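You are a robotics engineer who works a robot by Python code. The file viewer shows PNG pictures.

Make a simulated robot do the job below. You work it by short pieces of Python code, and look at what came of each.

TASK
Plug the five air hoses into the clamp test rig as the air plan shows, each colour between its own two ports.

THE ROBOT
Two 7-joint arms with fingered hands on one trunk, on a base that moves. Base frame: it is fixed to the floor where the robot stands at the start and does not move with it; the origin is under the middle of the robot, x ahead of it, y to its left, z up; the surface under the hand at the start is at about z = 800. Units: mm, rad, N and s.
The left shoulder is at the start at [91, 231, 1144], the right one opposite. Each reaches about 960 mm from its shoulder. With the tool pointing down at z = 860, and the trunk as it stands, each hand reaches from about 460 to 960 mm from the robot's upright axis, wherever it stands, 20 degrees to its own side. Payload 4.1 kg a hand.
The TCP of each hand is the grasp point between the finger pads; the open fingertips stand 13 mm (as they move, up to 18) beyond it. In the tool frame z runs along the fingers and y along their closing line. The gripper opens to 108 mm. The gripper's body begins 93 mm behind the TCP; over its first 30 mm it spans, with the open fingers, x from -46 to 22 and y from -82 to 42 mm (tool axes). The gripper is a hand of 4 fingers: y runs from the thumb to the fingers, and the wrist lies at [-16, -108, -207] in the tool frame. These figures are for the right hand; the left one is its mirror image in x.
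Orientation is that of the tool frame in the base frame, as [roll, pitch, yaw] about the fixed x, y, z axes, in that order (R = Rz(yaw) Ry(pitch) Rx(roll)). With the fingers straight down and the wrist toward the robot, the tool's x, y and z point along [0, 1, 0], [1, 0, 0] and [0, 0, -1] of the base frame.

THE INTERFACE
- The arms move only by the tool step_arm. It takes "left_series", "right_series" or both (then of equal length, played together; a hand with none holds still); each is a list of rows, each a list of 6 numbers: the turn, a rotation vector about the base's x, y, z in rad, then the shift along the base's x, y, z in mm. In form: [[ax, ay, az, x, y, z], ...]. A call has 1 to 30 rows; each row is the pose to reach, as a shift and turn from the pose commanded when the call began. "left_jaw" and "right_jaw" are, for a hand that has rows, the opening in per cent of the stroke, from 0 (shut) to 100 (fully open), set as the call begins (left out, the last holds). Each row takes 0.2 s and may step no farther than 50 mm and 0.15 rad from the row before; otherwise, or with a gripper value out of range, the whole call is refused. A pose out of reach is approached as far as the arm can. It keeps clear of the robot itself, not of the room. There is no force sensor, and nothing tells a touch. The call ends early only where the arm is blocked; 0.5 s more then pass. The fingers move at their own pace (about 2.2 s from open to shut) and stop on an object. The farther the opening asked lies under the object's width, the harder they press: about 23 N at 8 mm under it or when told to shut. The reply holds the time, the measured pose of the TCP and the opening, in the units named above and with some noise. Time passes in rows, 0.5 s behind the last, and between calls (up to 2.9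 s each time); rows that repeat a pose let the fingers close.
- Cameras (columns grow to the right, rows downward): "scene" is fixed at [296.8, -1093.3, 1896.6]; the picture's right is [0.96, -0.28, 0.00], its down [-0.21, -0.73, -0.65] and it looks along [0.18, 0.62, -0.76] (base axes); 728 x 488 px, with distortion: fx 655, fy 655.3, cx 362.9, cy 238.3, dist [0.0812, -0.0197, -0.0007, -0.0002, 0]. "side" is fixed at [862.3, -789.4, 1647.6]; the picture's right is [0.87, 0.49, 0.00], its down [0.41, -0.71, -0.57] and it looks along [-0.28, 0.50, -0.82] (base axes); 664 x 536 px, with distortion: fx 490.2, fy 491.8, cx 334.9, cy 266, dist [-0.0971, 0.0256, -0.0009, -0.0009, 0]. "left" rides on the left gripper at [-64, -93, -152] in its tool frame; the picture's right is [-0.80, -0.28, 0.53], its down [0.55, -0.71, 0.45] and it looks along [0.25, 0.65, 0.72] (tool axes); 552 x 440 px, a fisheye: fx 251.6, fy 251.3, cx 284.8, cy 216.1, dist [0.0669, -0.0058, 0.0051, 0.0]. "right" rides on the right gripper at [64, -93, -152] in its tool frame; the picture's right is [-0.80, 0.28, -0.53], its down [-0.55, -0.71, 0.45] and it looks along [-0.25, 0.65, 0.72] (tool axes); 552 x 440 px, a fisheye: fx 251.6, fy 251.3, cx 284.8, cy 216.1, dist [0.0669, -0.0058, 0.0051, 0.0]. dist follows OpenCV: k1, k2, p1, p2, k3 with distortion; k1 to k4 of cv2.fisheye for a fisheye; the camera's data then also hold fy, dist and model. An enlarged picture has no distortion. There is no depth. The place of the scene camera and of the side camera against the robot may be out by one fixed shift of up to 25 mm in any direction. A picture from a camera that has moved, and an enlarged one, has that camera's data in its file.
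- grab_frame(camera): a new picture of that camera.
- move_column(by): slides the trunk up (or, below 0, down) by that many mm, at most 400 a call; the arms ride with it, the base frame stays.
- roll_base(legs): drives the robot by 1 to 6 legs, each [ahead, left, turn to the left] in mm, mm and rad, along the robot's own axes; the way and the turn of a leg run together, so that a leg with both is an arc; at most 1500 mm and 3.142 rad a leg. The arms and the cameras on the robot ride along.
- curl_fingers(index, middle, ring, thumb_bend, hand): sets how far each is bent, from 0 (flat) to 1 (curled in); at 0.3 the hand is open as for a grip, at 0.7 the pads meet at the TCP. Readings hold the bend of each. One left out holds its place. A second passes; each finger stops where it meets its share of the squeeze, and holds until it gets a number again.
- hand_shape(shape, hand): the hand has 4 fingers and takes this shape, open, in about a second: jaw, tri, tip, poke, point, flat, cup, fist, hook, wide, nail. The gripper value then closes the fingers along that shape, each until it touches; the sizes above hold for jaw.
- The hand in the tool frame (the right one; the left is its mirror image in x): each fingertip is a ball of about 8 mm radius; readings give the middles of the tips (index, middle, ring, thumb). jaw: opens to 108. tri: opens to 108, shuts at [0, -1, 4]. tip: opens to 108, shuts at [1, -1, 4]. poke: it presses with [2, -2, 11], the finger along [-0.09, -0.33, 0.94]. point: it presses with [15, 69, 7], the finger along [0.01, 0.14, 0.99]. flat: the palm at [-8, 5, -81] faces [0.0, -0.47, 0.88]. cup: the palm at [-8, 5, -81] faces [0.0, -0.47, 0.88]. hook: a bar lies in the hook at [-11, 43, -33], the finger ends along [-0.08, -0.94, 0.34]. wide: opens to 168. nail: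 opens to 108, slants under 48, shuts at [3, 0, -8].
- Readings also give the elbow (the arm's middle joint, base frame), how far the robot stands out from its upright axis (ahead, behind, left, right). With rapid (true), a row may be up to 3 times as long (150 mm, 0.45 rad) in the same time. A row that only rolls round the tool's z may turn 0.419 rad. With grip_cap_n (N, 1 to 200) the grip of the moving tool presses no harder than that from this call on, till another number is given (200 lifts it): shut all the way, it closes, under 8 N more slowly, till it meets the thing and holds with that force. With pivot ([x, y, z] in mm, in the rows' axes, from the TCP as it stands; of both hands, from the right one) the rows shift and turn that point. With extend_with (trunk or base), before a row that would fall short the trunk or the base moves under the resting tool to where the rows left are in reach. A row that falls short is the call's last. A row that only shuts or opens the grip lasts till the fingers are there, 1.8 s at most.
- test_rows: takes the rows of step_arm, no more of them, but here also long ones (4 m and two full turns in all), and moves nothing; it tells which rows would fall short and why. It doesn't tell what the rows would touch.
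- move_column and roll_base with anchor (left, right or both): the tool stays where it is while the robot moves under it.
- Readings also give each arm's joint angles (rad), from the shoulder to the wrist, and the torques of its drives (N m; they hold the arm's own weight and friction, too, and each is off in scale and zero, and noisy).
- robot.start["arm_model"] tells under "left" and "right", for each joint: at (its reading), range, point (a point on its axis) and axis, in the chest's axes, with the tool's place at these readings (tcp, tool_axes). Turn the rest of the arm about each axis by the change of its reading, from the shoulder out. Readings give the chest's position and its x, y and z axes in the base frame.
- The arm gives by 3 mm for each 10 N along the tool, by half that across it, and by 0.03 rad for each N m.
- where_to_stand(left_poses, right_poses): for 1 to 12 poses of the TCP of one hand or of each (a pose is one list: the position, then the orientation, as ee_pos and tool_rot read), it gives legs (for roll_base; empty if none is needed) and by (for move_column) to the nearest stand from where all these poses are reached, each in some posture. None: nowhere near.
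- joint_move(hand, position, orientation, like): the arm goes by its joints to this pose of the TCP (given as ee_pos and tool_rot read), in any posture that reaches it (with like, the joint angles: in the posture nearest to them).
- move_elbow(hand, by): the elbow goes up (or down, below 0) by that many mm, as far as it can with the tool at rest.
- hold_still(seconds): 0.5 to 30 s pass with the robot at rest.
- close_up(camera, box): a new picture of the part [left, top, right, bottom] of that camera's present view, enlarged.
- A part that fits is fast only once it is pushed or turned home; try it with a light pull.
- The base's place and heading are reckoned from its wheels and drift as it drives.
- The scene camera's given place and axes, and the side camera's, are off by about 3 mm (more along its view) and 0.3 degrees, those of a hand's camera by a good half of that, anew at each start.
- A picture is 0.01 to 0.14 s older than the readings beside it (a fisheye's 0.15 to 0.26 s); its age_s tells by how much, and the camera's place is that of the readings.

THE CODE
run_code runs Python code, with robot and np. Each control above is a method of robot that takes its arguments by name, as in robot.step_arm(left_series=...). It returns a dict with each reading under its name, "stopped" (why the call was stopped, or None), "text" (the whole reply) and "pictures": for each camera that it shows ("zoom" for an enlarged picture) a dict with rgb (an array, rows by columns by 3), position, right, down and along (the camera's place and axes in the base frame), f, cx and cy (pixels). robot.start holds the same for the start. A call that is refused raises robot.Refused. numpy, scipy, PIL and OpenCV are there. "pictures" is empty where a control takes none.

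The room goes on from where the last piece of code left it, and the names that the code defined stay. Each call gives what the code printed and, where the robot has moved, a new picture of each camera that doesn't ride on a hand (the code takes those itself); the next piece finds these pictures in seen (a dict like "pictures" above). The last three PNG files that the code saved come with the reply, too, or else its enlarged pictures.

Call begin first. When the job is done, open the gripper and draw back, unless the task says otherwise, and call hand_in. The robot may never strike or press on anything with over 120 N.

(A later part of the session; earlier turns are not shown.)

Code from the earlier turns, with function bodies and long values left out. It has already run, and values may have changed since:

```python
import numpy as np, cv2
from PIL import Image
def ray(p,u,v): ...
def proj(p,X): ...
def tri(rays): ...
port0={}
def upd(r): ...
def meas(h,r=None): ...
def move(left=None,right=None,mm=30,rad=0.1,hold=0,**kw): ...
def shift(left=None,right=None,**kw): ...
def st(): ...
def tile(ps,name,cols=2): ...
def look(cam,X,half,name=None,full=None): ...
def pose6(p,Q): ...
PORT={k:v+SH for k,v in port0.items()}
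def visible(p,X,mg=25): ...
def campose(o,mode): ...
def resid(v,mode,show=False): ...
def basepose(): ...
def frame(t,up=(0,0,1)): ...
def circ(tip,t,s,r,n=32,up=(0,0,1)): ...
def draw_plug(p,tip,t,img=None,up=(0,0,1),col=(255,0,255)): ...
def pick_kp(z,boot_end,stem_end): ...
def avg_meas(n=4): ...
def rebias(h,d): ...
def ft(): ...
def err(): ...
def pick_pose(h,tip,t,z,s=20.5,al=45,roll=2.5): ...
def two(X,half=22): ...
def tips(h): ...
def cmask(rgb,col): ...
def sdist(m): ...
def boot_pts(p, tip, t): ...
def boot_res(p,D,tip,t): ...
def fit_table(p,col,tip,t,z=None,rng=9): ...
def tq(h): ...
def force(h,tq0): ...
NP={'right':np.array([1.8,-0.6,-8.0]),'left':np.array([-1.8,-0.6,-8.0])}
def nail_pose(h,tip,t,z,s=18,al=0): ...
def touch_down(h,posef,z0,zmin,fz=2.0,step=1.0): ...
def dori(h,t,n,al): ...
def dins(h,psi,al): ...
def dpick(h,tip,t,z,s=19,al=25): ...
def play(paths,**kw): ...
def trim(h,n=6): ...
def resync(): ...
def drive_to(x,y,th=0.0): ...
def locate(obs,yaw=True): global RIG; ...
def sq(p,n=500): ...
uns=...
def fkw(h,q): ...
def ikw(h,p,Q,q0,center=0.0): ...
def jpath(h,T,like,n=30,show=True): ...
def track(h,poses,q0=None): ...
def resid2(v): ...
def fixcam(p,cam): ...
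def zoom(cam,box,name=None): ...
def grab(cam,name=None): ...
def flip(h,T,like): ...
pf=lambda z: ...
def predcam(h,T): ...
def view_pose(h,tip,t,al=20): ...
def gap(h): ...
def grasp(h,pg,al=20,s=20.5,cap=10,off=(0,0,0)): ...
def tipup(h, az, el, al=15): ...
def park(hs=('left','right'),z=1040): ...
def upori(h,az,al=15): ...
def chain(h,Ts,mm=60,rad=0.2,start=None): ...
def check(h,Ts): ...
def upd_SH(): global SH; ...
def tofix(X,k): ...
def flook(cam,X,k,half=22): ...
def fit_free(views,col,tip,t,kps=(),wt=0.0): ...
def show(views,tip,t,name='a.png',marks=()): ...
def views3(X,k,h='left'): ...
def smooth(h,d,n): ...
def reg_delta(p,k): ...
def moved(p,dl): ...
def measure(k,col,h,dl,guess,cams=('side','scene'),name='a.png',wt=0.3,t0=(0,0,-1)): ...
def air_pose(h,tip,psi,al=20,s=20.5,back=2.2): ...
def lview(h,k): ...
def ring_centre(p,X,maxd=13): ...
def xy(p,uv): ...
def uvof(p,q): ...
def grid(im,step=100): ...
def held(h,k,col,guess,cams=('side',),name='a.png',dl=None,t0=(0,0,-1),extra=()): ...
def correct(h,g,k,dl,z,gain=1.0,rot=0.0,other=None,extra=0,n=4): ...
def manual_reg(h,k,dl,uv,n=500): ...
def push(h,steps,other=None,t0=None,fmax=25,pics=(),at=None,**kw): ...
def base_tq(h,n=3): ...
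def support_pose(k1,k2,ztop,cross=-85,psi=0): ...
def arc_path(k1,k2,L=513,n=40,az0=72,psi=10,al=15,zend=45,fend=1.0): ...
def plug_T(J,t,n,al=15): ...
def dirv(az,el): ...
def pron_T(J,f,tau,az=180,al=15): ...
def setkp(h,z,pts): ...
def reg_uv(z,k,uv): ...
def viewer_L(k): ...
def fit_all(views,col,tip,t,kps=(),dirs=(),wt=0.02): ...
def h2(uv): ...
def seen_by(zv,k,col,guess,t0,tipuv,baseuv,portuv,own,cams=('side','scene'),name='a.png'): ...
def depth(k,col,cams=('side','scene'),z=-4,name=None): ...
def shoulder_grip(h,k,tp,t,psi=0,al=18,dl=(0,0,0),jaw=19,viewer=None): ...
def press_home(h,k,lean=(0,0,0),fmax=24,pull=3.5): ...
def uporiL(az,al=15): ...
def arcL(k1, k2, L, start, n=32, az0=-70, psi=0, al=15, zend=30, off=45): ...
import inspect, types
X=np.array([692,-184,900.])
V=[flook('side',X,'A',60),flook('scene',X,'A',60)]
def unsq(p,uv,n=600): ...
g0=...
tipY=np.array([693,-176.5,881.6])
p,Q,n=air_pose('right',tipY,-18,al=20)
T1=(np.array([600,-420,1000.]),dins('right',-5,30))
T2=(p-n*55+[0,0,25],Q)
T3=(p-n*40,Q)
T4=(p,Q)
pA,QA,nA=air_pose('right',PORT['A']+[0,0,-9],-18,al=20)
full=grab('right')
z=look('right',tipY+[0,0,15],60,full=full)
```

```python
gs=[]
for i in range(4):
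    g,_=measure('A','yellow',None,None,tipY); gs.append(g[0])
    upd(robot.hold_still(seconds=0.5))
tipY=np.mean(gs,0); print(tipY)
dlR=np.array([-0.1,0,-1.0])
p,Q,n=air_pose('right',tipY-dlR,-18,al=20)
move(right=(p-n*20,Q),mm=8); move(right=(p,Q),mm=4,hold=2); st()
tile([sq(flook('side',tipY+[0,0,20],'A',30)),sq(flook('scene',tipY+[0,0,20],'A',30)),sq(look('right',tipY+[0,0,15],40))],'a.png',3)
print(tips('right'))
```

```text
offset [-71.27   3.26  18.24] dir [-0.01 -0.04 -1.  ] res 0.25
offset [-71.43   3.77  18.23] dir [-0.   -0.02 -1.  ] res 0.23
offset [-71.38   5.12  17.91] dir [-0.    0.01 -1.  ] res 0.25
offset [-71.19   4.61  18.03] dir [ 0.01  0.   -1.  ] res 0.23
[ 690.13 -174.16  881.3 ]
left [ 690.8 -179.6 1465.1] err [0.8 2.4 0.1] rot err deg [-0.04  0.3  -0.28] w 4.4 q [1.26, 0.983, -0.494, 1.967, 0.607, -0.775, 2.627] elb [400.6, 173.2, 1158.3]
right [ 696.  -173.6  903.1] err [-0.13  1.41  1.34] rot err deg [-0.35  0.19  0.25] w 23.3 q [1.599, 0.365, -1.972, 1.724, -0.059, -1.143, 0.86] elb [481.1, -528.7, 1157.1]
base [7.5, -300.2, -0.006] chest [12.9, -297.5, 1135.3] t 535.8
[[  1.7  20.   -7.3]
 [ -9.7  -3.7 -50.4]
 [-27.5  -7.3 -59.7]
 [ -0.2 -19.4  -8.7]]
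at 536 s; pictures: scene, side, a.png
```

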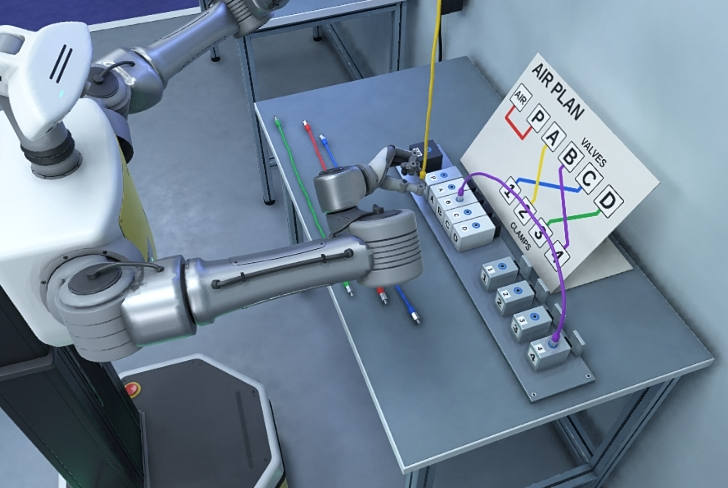

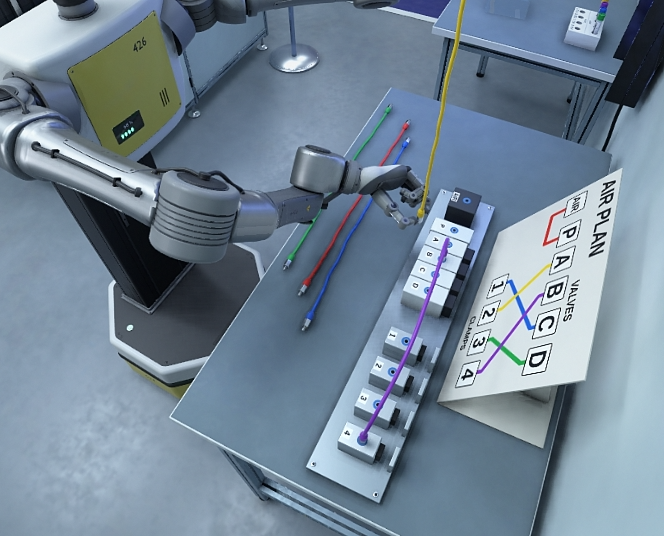

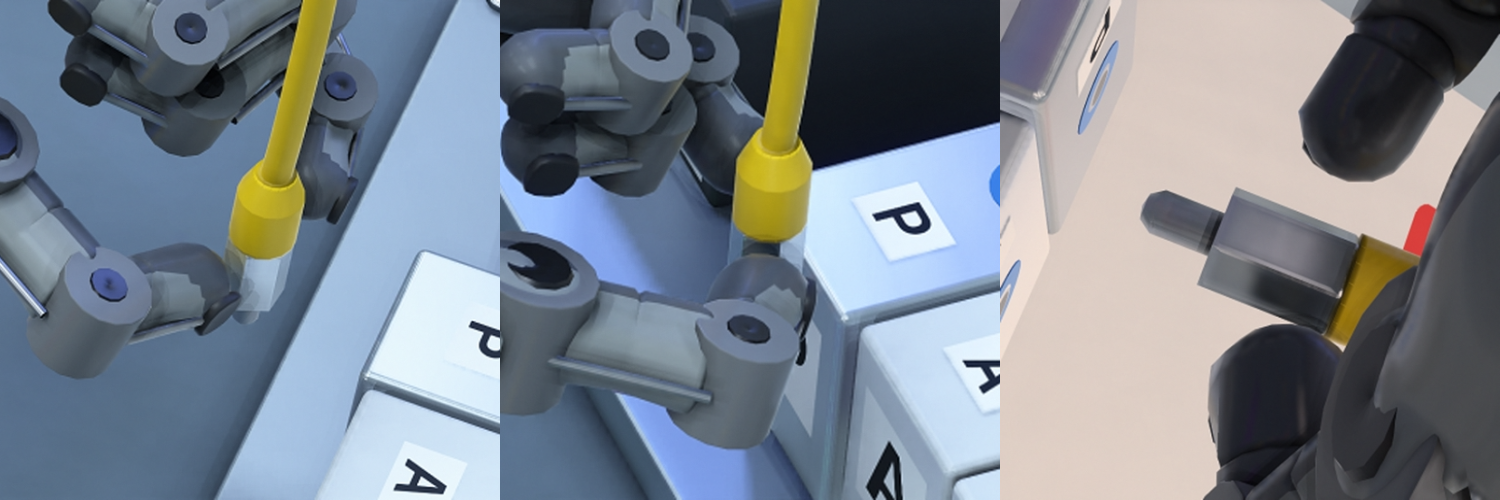

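```python
g,_=measure('A','yellow',None,None,tipY)
P,Qm=meas('right'); c=P+dlR+Qm@NP['right']; print('pinch',c,'plug',g[0]+[0,0,20.5],'along n',(g[0]-c)@n)
e=(g[0]-c)@n-2.2
if abs(e)>1.0: shift(right=n*e,hold=1)
shift(right=[0,0,0],right_jaw=0,grip_cap_n=5,hold=5); print(gap('right'),gap('left'))
shift(right=[0,0,0],grip_cap_n=10,hold=2); print(gap('right'),gap('left'))
zR=look('right',tipY+[0,0,15],32)
Image.fromarray(grid(cv2.resize(zR['rgb'],None,fx=2,fy=2,interpolation=cv2.INTER_CUBIC))).save('b.png')
tile([sq(flook('side',tipY+[0,0,20],'A',30)),sq(flook('scene',tipY+[0,0,20],'A',30))],'a.png',2)
```

```text
offset [-69.73   4.3   18.28] dir [-0.01 -0.01 -1.  ] res 0.27
pinch [ 687.86 -172.24  903.16] plug [ 691.71 -174.05  901.98] along n 4.17611340560819
22.7 21.0
22.7 21.0
at 540 s; pictures: scene, side, b.png, a.png
```

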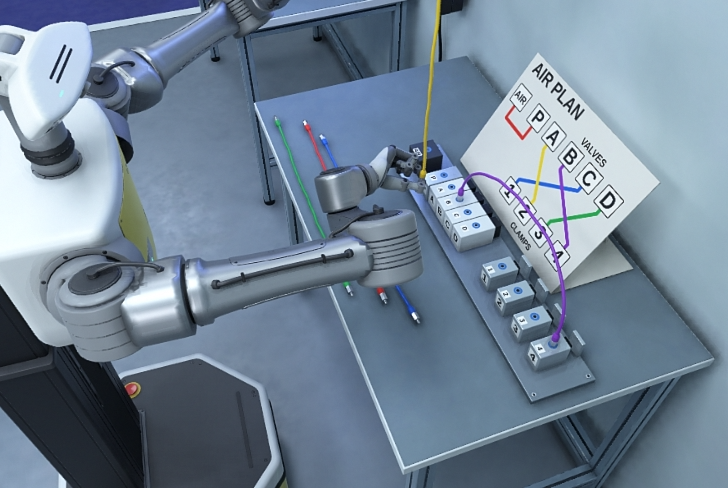

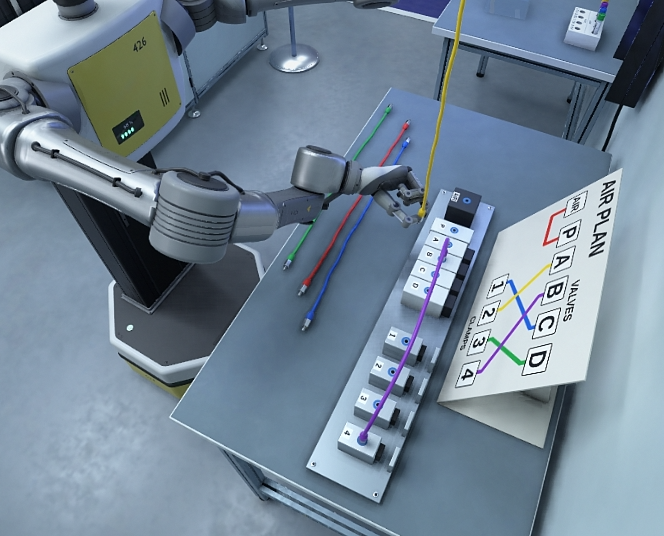

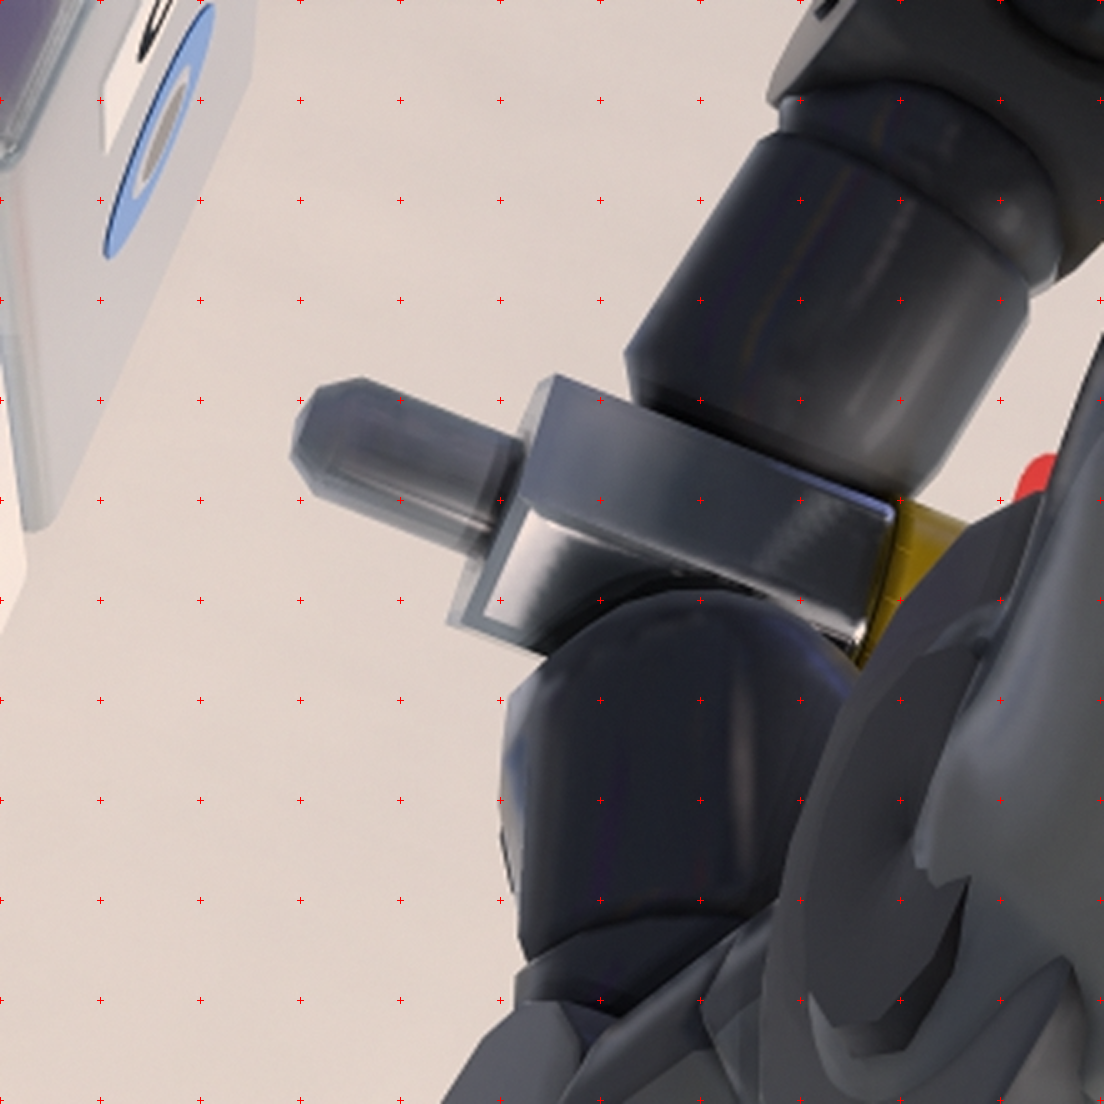

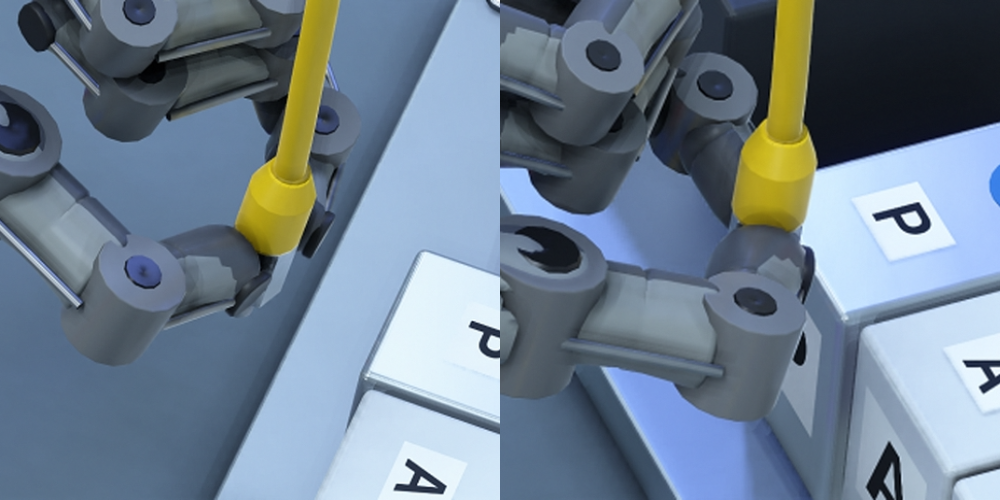

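```python
setkp('right',zR,[((302,421),0.3),((501,498),10),((838,630),26)])
g,dl=held('right','A','yellow',g[0],cams=('side','scene'),dl=dlR,name=None)
d=PORT['A']+[0,0,17]-g[0]; print(d)
shift(left=[0,0,-4],right=[0,0,0])
shift(left=[d[0]-22,d[1],d[2]-2],right=d,mm=10,hold=2)
st(); print(gap('right'),gap('left'))
zR=look('right',PORT['A']+[0,0,10],32)
Image.fromarray(grid(cv2.resize(zR['rgb'],None,fx=2,fy=2,interpolation=cv2.INTER_CUBIC))).save('b.png')
print(reg_delta(zR,'A'))
g,dl=held('right','A','yellow',PORT['A']+[0,0,17],cams=('side','scene'),dl=dlR)
```

```text
offset [-69.75   5.58  18.82] tilt [-3.02 -1.31] res 0.29
[69.75 -5.58 -1.82]
left [ 737.1 -187.2 1457.8] err [-0.65  0.38  0.62] rot err deg [-0.08  0.22 -0.16] w 4.4 q [1.248, 0.902, -0.522, 1.841, 0.574, -0.691, 2.559] elb [416.0, 152.0, 1151.4]
right [ 768.2 -182.   899.5] err [ 0.41 -0.93 -0.44] rot err deg [-0.35  0.19  0.25] w 6.2 q [1.552, 0.347, -1.967, 1.466, -0.106, -0.922, 0.878] elb [479.1, -531.1, 1148.5]
base [7.5, -300.2, -0.006] chest [13.0, -296.0, 1151.0] t 543.3
22.8 21.0
(array([-0.36,  1.48,  0.6 ]), np.float64(17.290118494424906))
offset [ 0.05 -2.6  16.83] tilt [-3.57 -4.33] res 0.3
at 543 s; pictures: scene, side, b.png, a.png
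```

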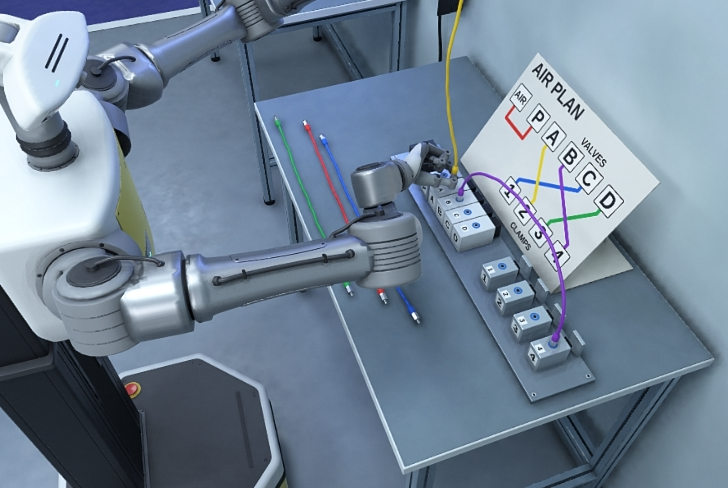

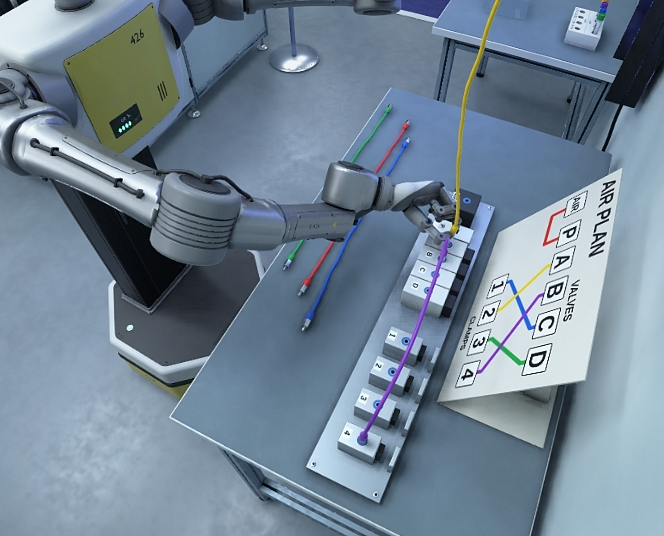

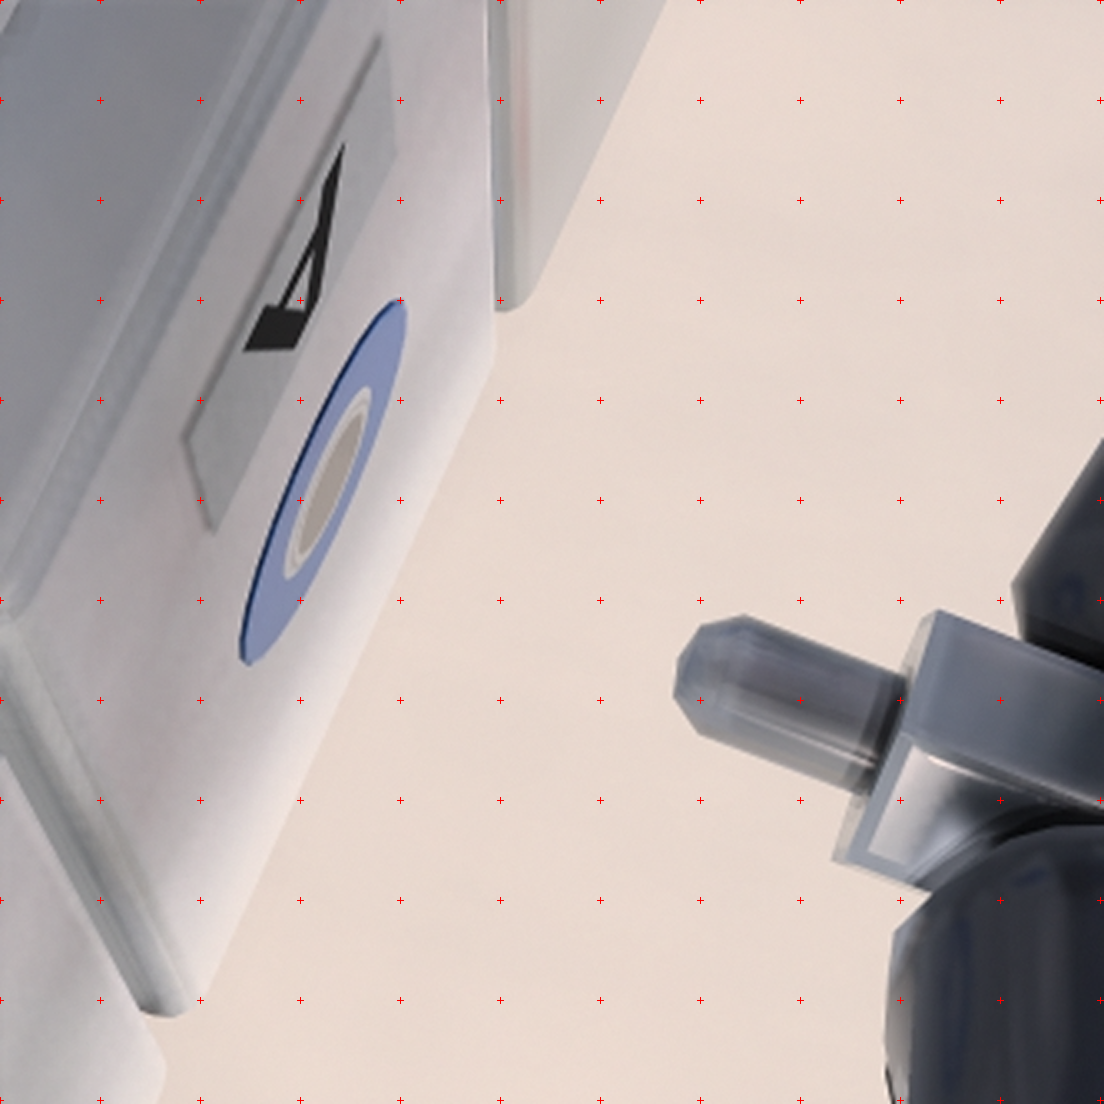

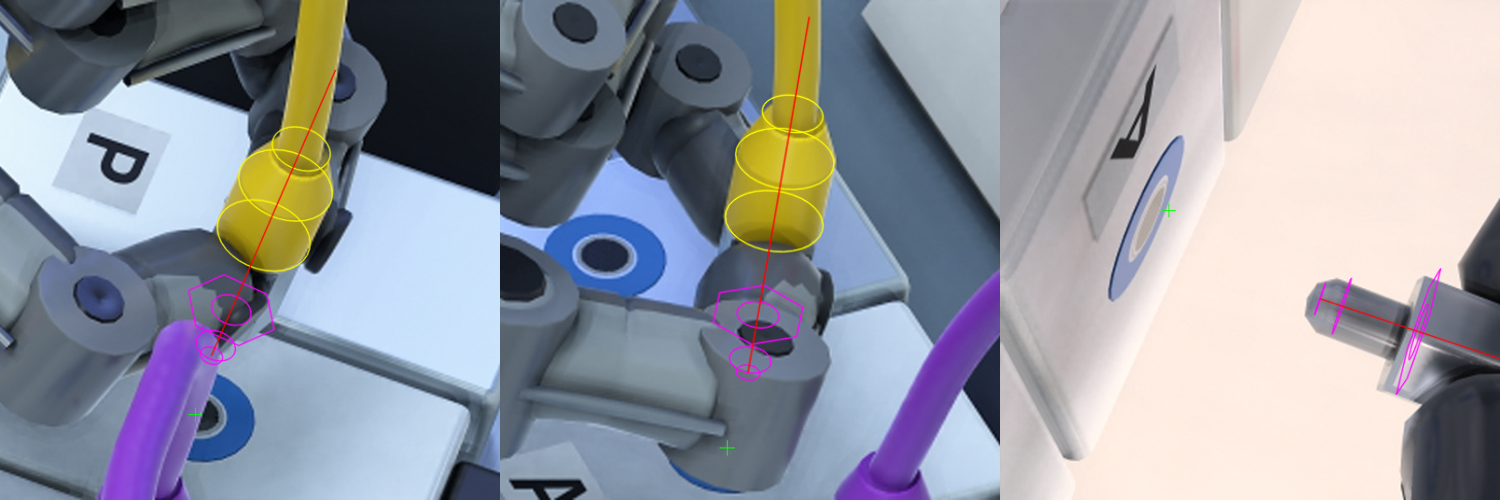

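```python
print({k:port0[k].round(2) for k in port0})
def ringdraw(p,k,r=8.7,dl=(0,0,0)):
    im=p['rgb'].copy(); a=np.linspace(0,2*np.pi,40)
    for rr in(r,3.3):
        pts=np.array([proj(p,PORT[k]+np.array(dl)+[rr*np.cos(x),rr*np.sin(x),0]) for x in a])
        cv2.polylines(im,[np.round(pts*16).astype(np.int32)],True,(255,0,0),1,cv2.LINE_AA,4)
    return im
ims=[]
for c,ks in(('side',('A','C','2')),('scene',('P','C','2'))):
    for k in ks: ims.append(sq(ringdraw(flook(c,PORT[k],k,14),k)))
tile(ims,'a.png',3)
```

```text
{'AIR': array([757.86, -35.81, 876.14]), 'P': array([ 764.02, -125.96,  876.33]), 'A': array([ 766.9 , -165.8 ,  876.35]), 'B': array([ 769.85, -205.31,  876.07]), 'C': array([ 772.47, -244.86,  875.64]), 'D': array([ 775.1 , -284.78,  876.08]), '1': array([ 783.12, -399.71,  876.43]), '2': array([ 787.54, -461.9 ,  875.58]), '3': array([ 792.14, -524.61,  875.55]), '4': array([ 796.49, -586.85,  874.26])}
at 543 s; pictures: a.png
```

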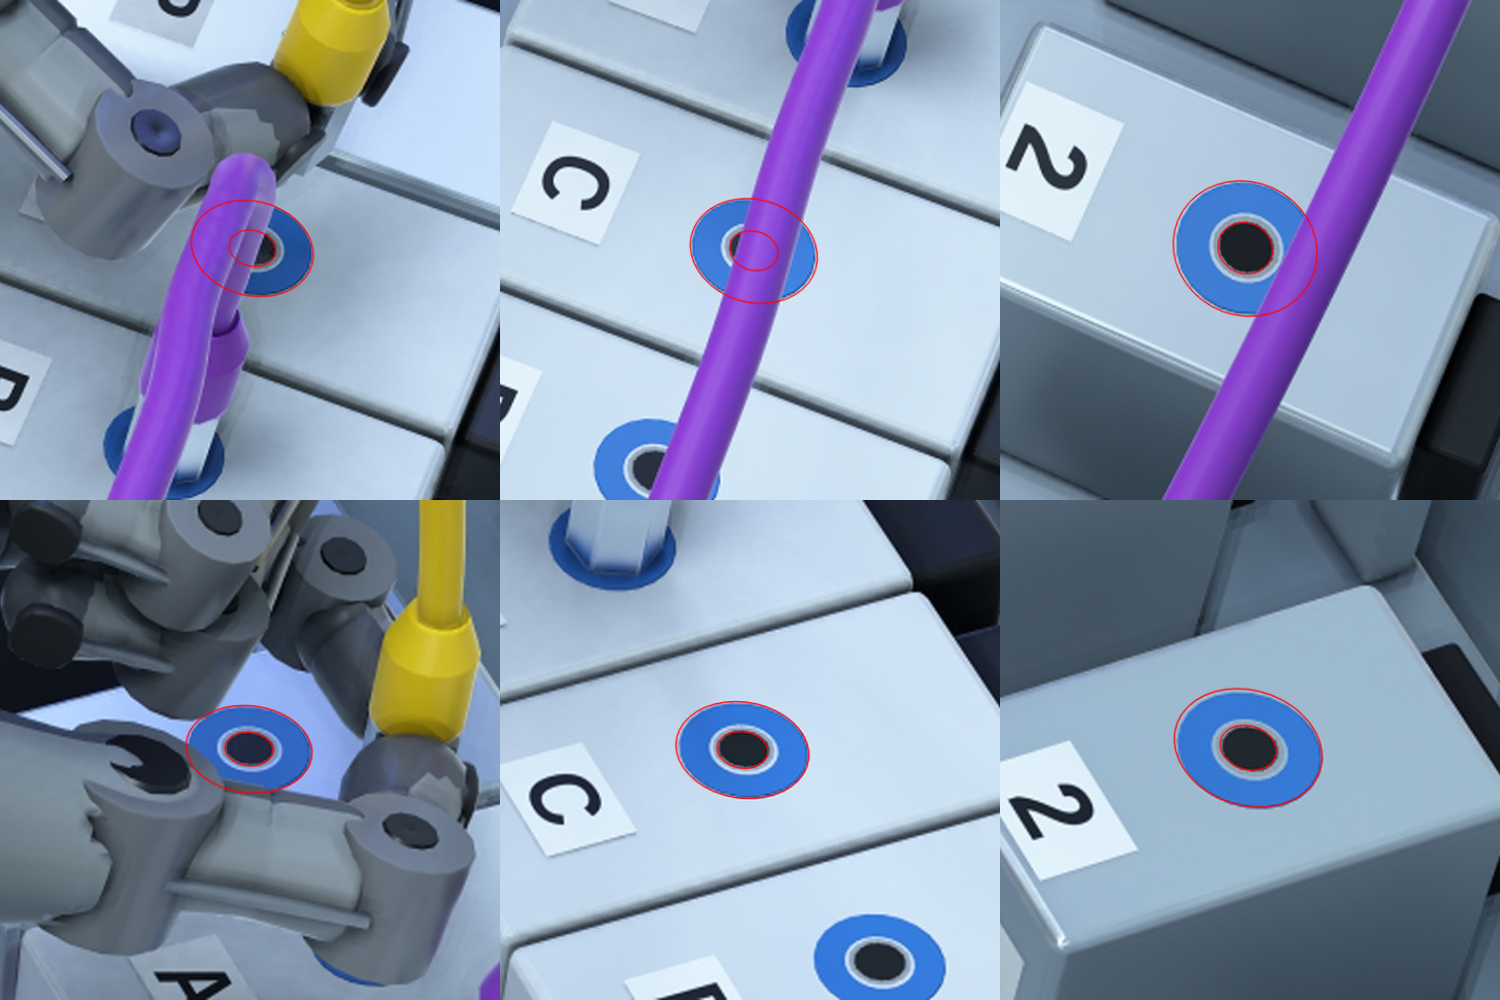

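```python
g,dl=held('right','A','yellow',g[0],cams=('side','scene'),name=None)
e=correct('right',g,'A',dl,11,rot=0.85,other='left')
g,dl=held('right','A','yellow',e,cams=('side','scene'))
print(gap('right'),gap('left'))
```

```text
reg [-0.37  1.48  0.6 ] 17.3 offset [ 0.98 -0.73 16.97] tilt [-1.94 -0.92] res 0.24
reg [ 0.13 -0.45 -0.05] 17.2 offset [ 0.16 -0.25 11.01] tilt [-0.79 -0.48] res 0.25
22.8 21.0
at 545 s; pictures: scene, side, a.png
```

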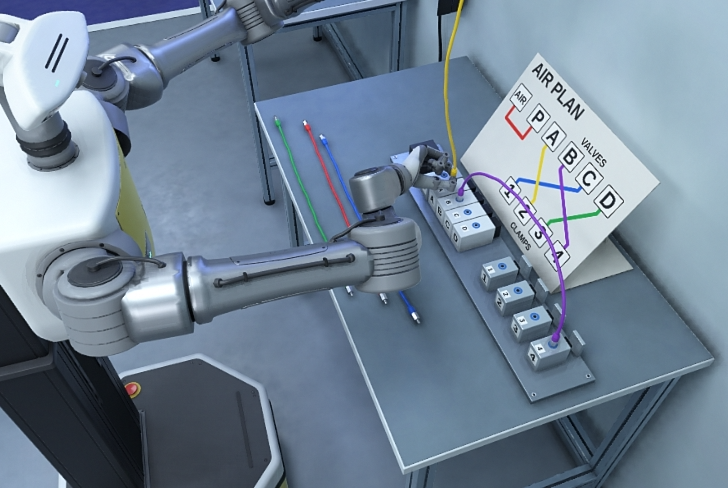

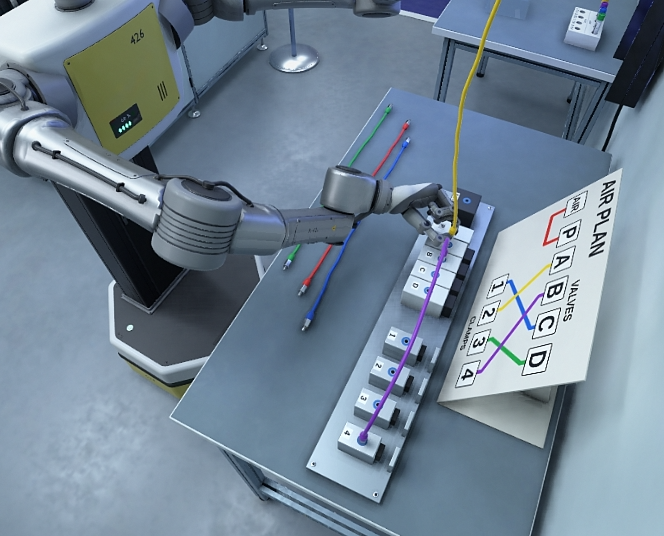

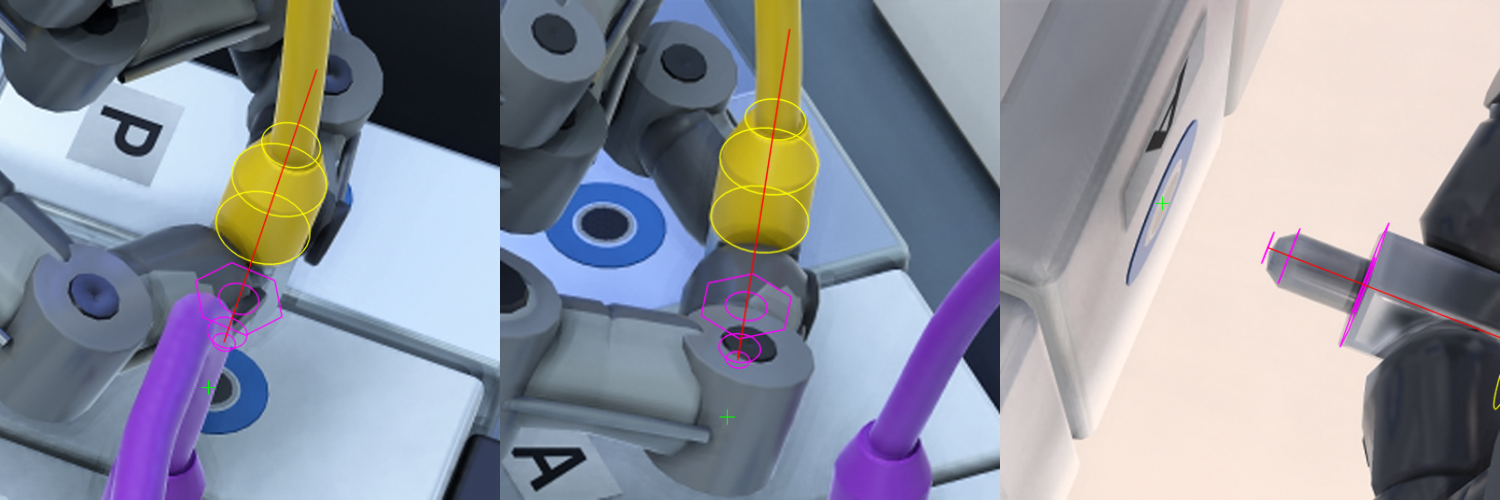

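```python
e=correct('right',g,'A',dl,3.5,rot=0.5,other='left')
T0=base_tq('right',3)
g,_=held('right','A','yellow',e,cams=('side','scene'),dl=dl,name='b.png')
ims=push('right',[2.5,2,2,2,1.5,1.5],other='left',t0=T0,fmax=8.5,pics=(0,1,2,3,4,5),at=PORT['A']+[0,0,8])
tile(ims,'a.png',3)
tp,t,V=depth('A','yellow')
```

```text
offset [-0.98  0.19  4.72] tilt [-0.   -0.23] res 0.26
2.5 F [0.4 0.3 0.1] lag [ 0.5  1.5 -1.1] tips [3.3, 10.5, -6.6] [1.7, -12.3, -9.1]
4.5 F [-0.6 -0.5  0.2] lag [-0.2  0.4  1. ] tips [3.3, 10.5, -6.6] [1.7, -12.3, -9.1]
6.5 F [2.2 1.5 1.4] lag [-0.2 -0.4  2.3] tips [3.3, 10.5, -6.6] [1.7, -12.3, -9.1]
8.5 F [0.5 0.5 3.5] lag [-0.   1.3  1.6] tips [3.3, 10.5, -6.6] [1.7, -12.3, -9.1]
10.0 F [0.4 0.9 4.9] lag [0.7 3.5 2.4] tips [3.3, 10.5, -6.6] [1.7, -12.3, -9.1]
11.5 F [-0.   0.9  6.1] lag [0.4 1.6 2.7] tips [3.3, 10.5, -6.6] [1.7, -12.3, -9.1]
tip z -3.7 tilt [ 4.8 -2.7] res 0.29
at 553 s; pictures: scene, side, b.png, a.png
```

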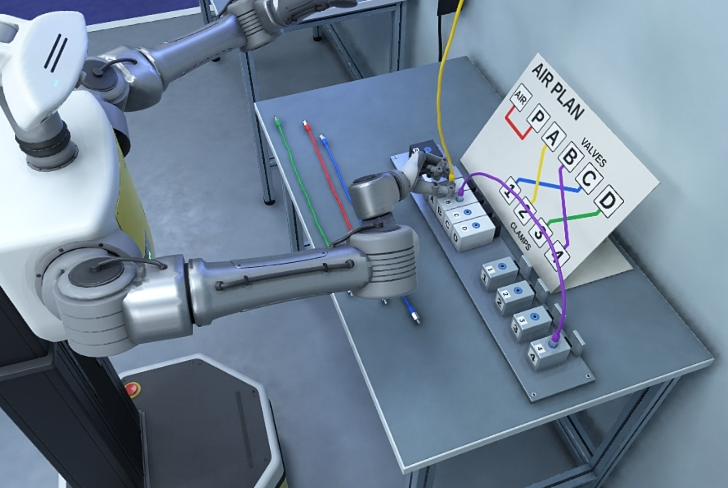

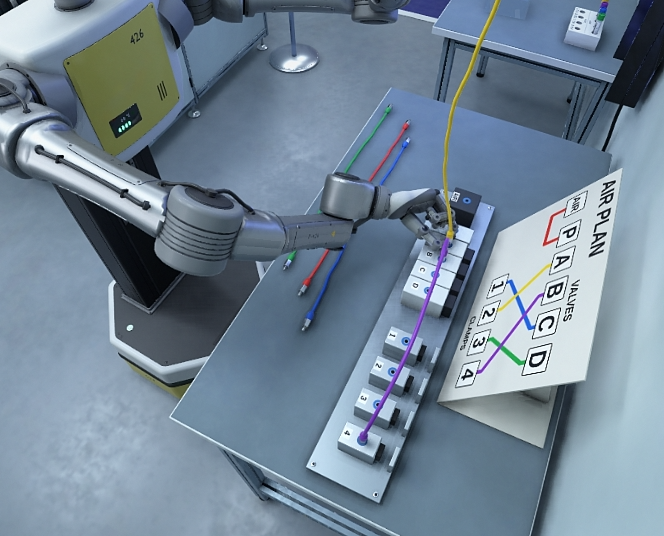

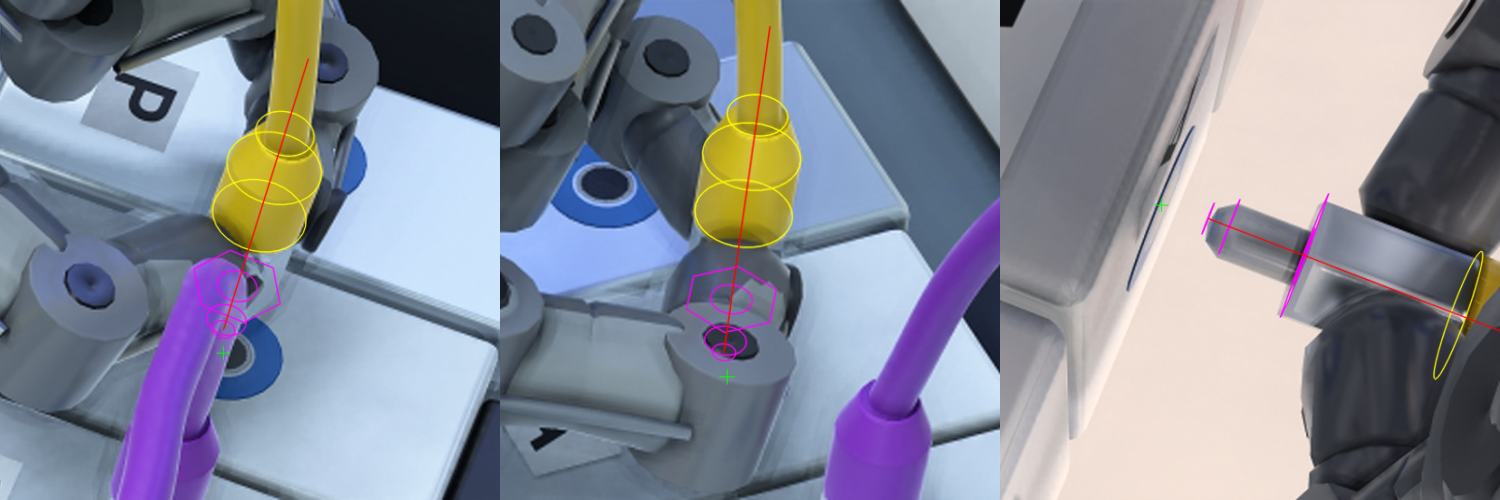

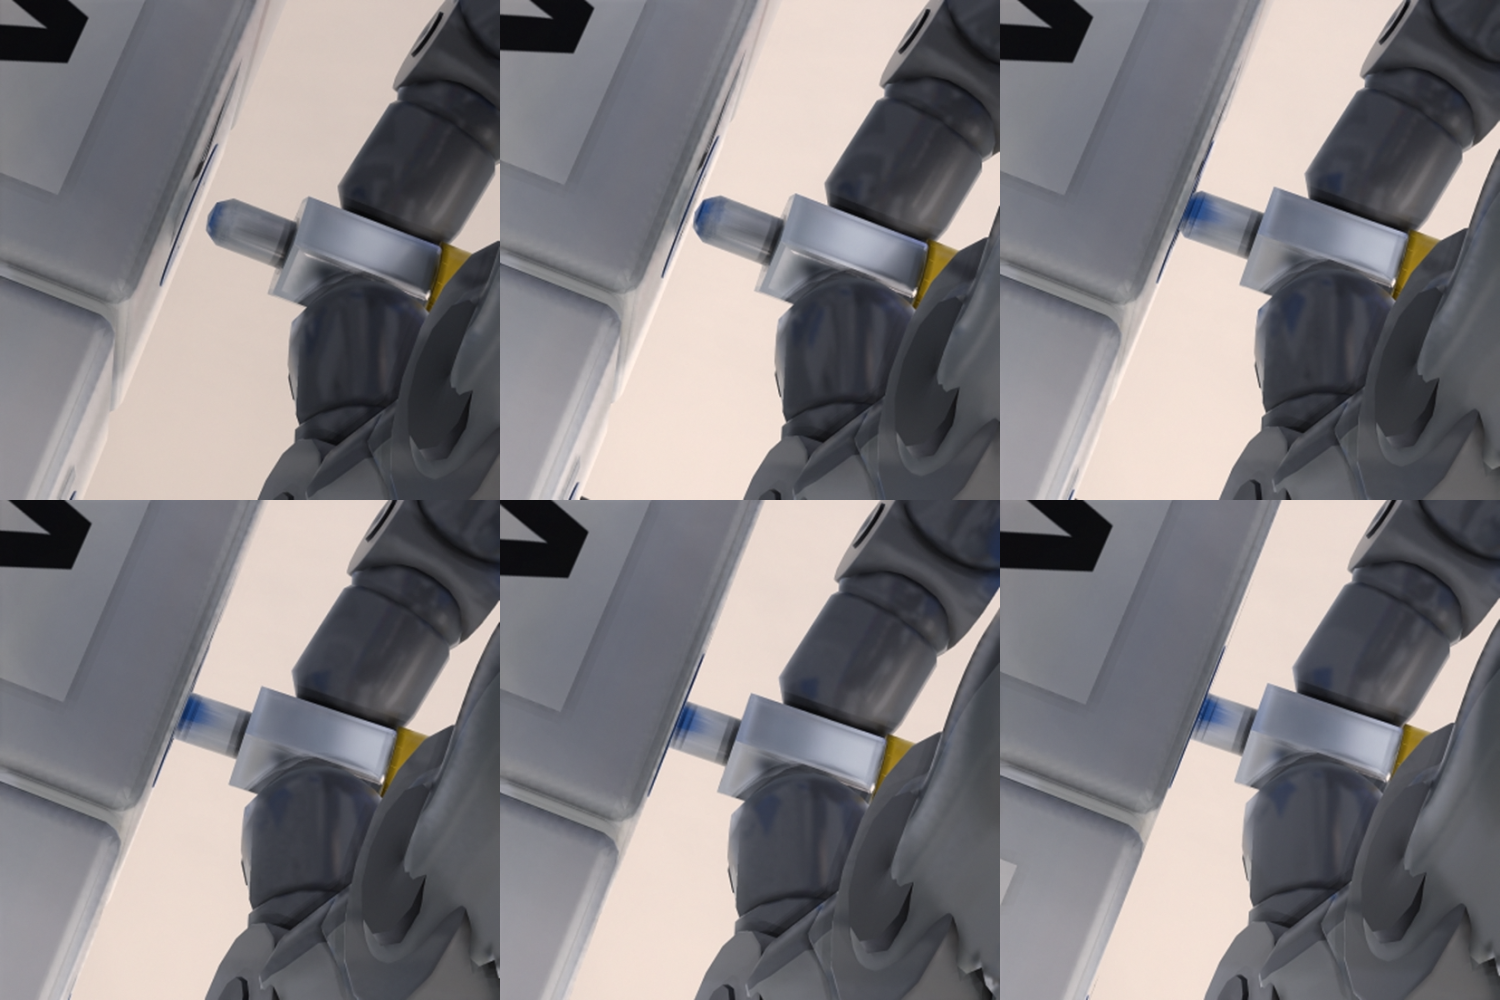

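```python
shift(right=[1.6,-0.9,-0.5],left=[4,0,1.5])
tp,t,V=depth('A','yellow'); print(force('right',T0))
ims=push('right',[1.5,1.5,1.5],t0=T0,fmax=9,pics=(0,1,2),at=PORT['A']+[0,0,8])
tp,t,V=depth('A','yellow'); show(V,tp,t,'b.png')
tile(ims,'a.png',3); print(gap('right'),gap('left'))
```

```text
tip z -3.9 tilt [ 1.6 -0.3] res 0.32
[0.19 1.43 6.64]
1.5 F [0.5 1.5 3.3] lag [1.1 0.5 0.2] tips [3.0, 8.9, -7.6] [2.1, -11.1, -10.0]
3.0 F [0.8 2.  5. ] lag [1.2 0.3 1.5] tips [3.2, 10.7, -8.0] [2.1, -11.1, -10.0]
4.5 F [0.8 2.4 6.6] lag [0.3 1.3 2.5] tips [3.2, 10.7, -8.0] [3.0, -11.7, -10.2]
tip z -6.9 tilt [ 3.5 -3.6] res 0.57
22.4 21.0
at 556 s; pictures: scene, side, b.png, a.png
```

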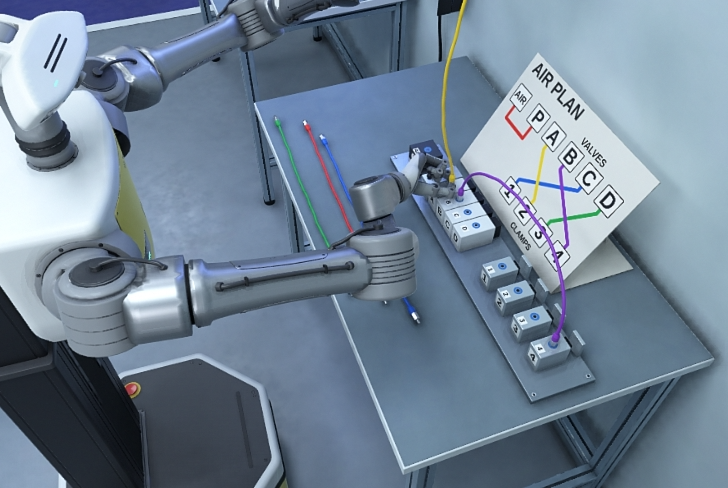

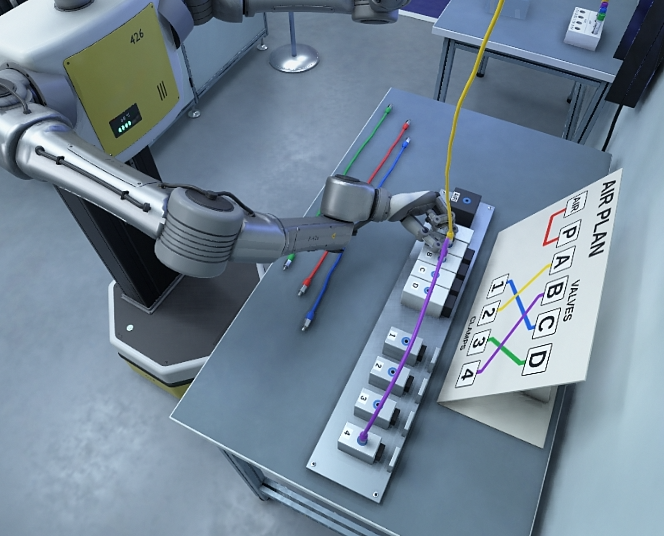

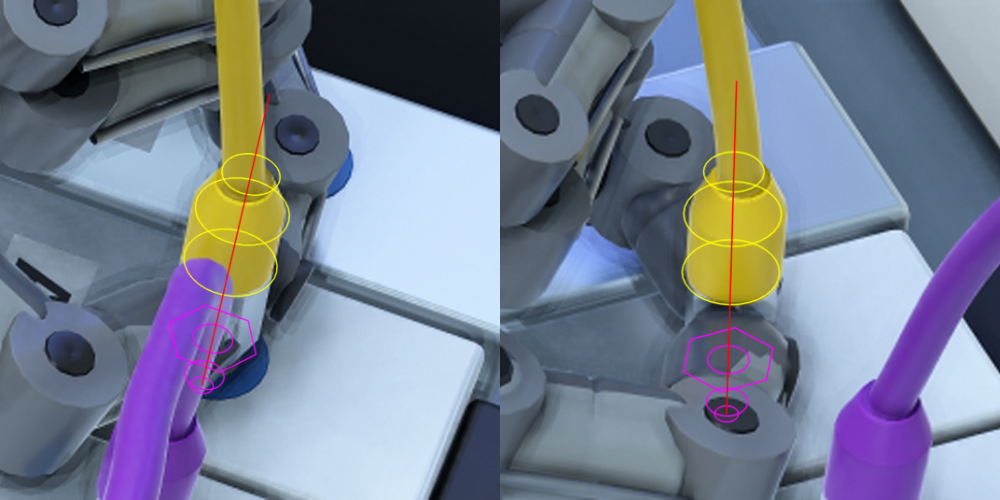

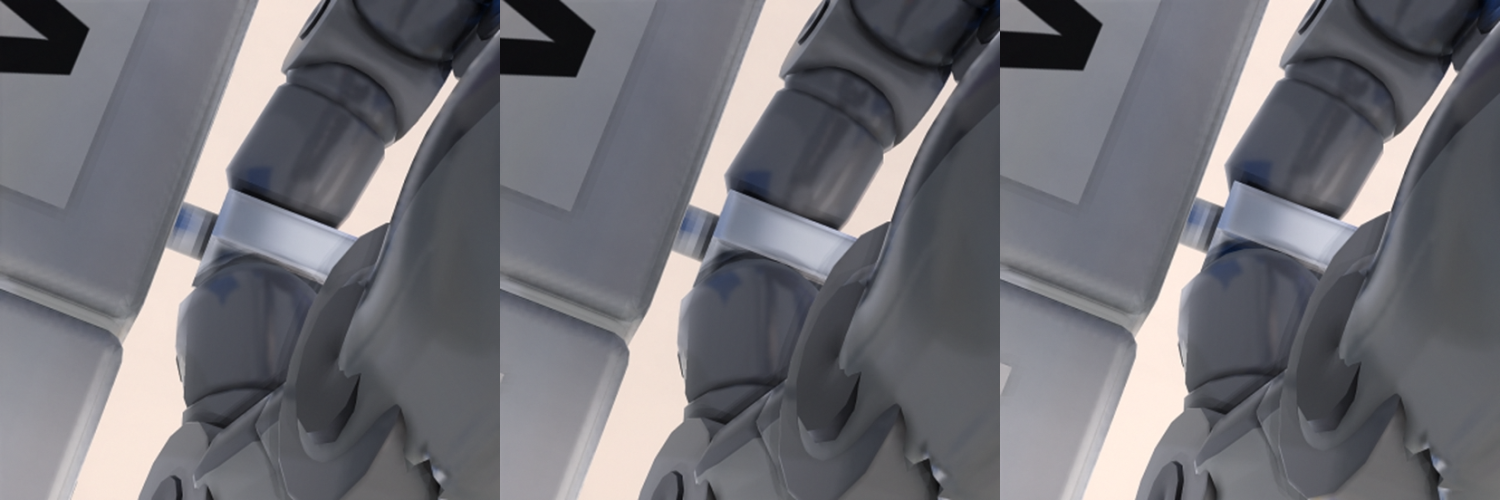

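```python
shift(right=[0.3,-0.5,3.0]); print(force('right',T0))
shift(right=[0,0,0],right_jaw=17,hold=3); print(gap('right'))
a=sq(look('right',PORT['A']+[0,0,12],40))
tp,t,V=depth('A','yellow',z=-5)
ims,top=shoulder_grip('right','A',tp,t,psi=-18,al=18,dl=(0,0,0),jaw=18)
tile([a]+ims+[sq(flook('scene',top,'A'))],'a.png',2); st()
```

```text
[-0.27  2.45  2.56]
34.7
tip z -4.8 tilt [1.  1.9] res 0.32
left [ 741.9 -185.8 1434.1] err [0.15 1.78 0.4 ] rot err deg [-0.03  0.26 -0.28] w 4.6 q [1.187, 0.876, -0.508, 1.855, 0.525, -0.674, 2.555] elb [412.2, 148.5, 1129.9]
right [ 770.4 -180.5  906.2] err [ 1.29  0.65 -0.93] rot err deg [0.01 0.15 0.24] w 19.3 q [1.534, 0.346, -1.955, 1.459, -0.141, -0.942, 0.862] elb [480.2, -529.3, 1146.5]
base [7.5, -300.2, -0.006] chest [12.5, -296.9, 1154.6] t 561.6
at 562 s; pictures: scene, side, a.png
```

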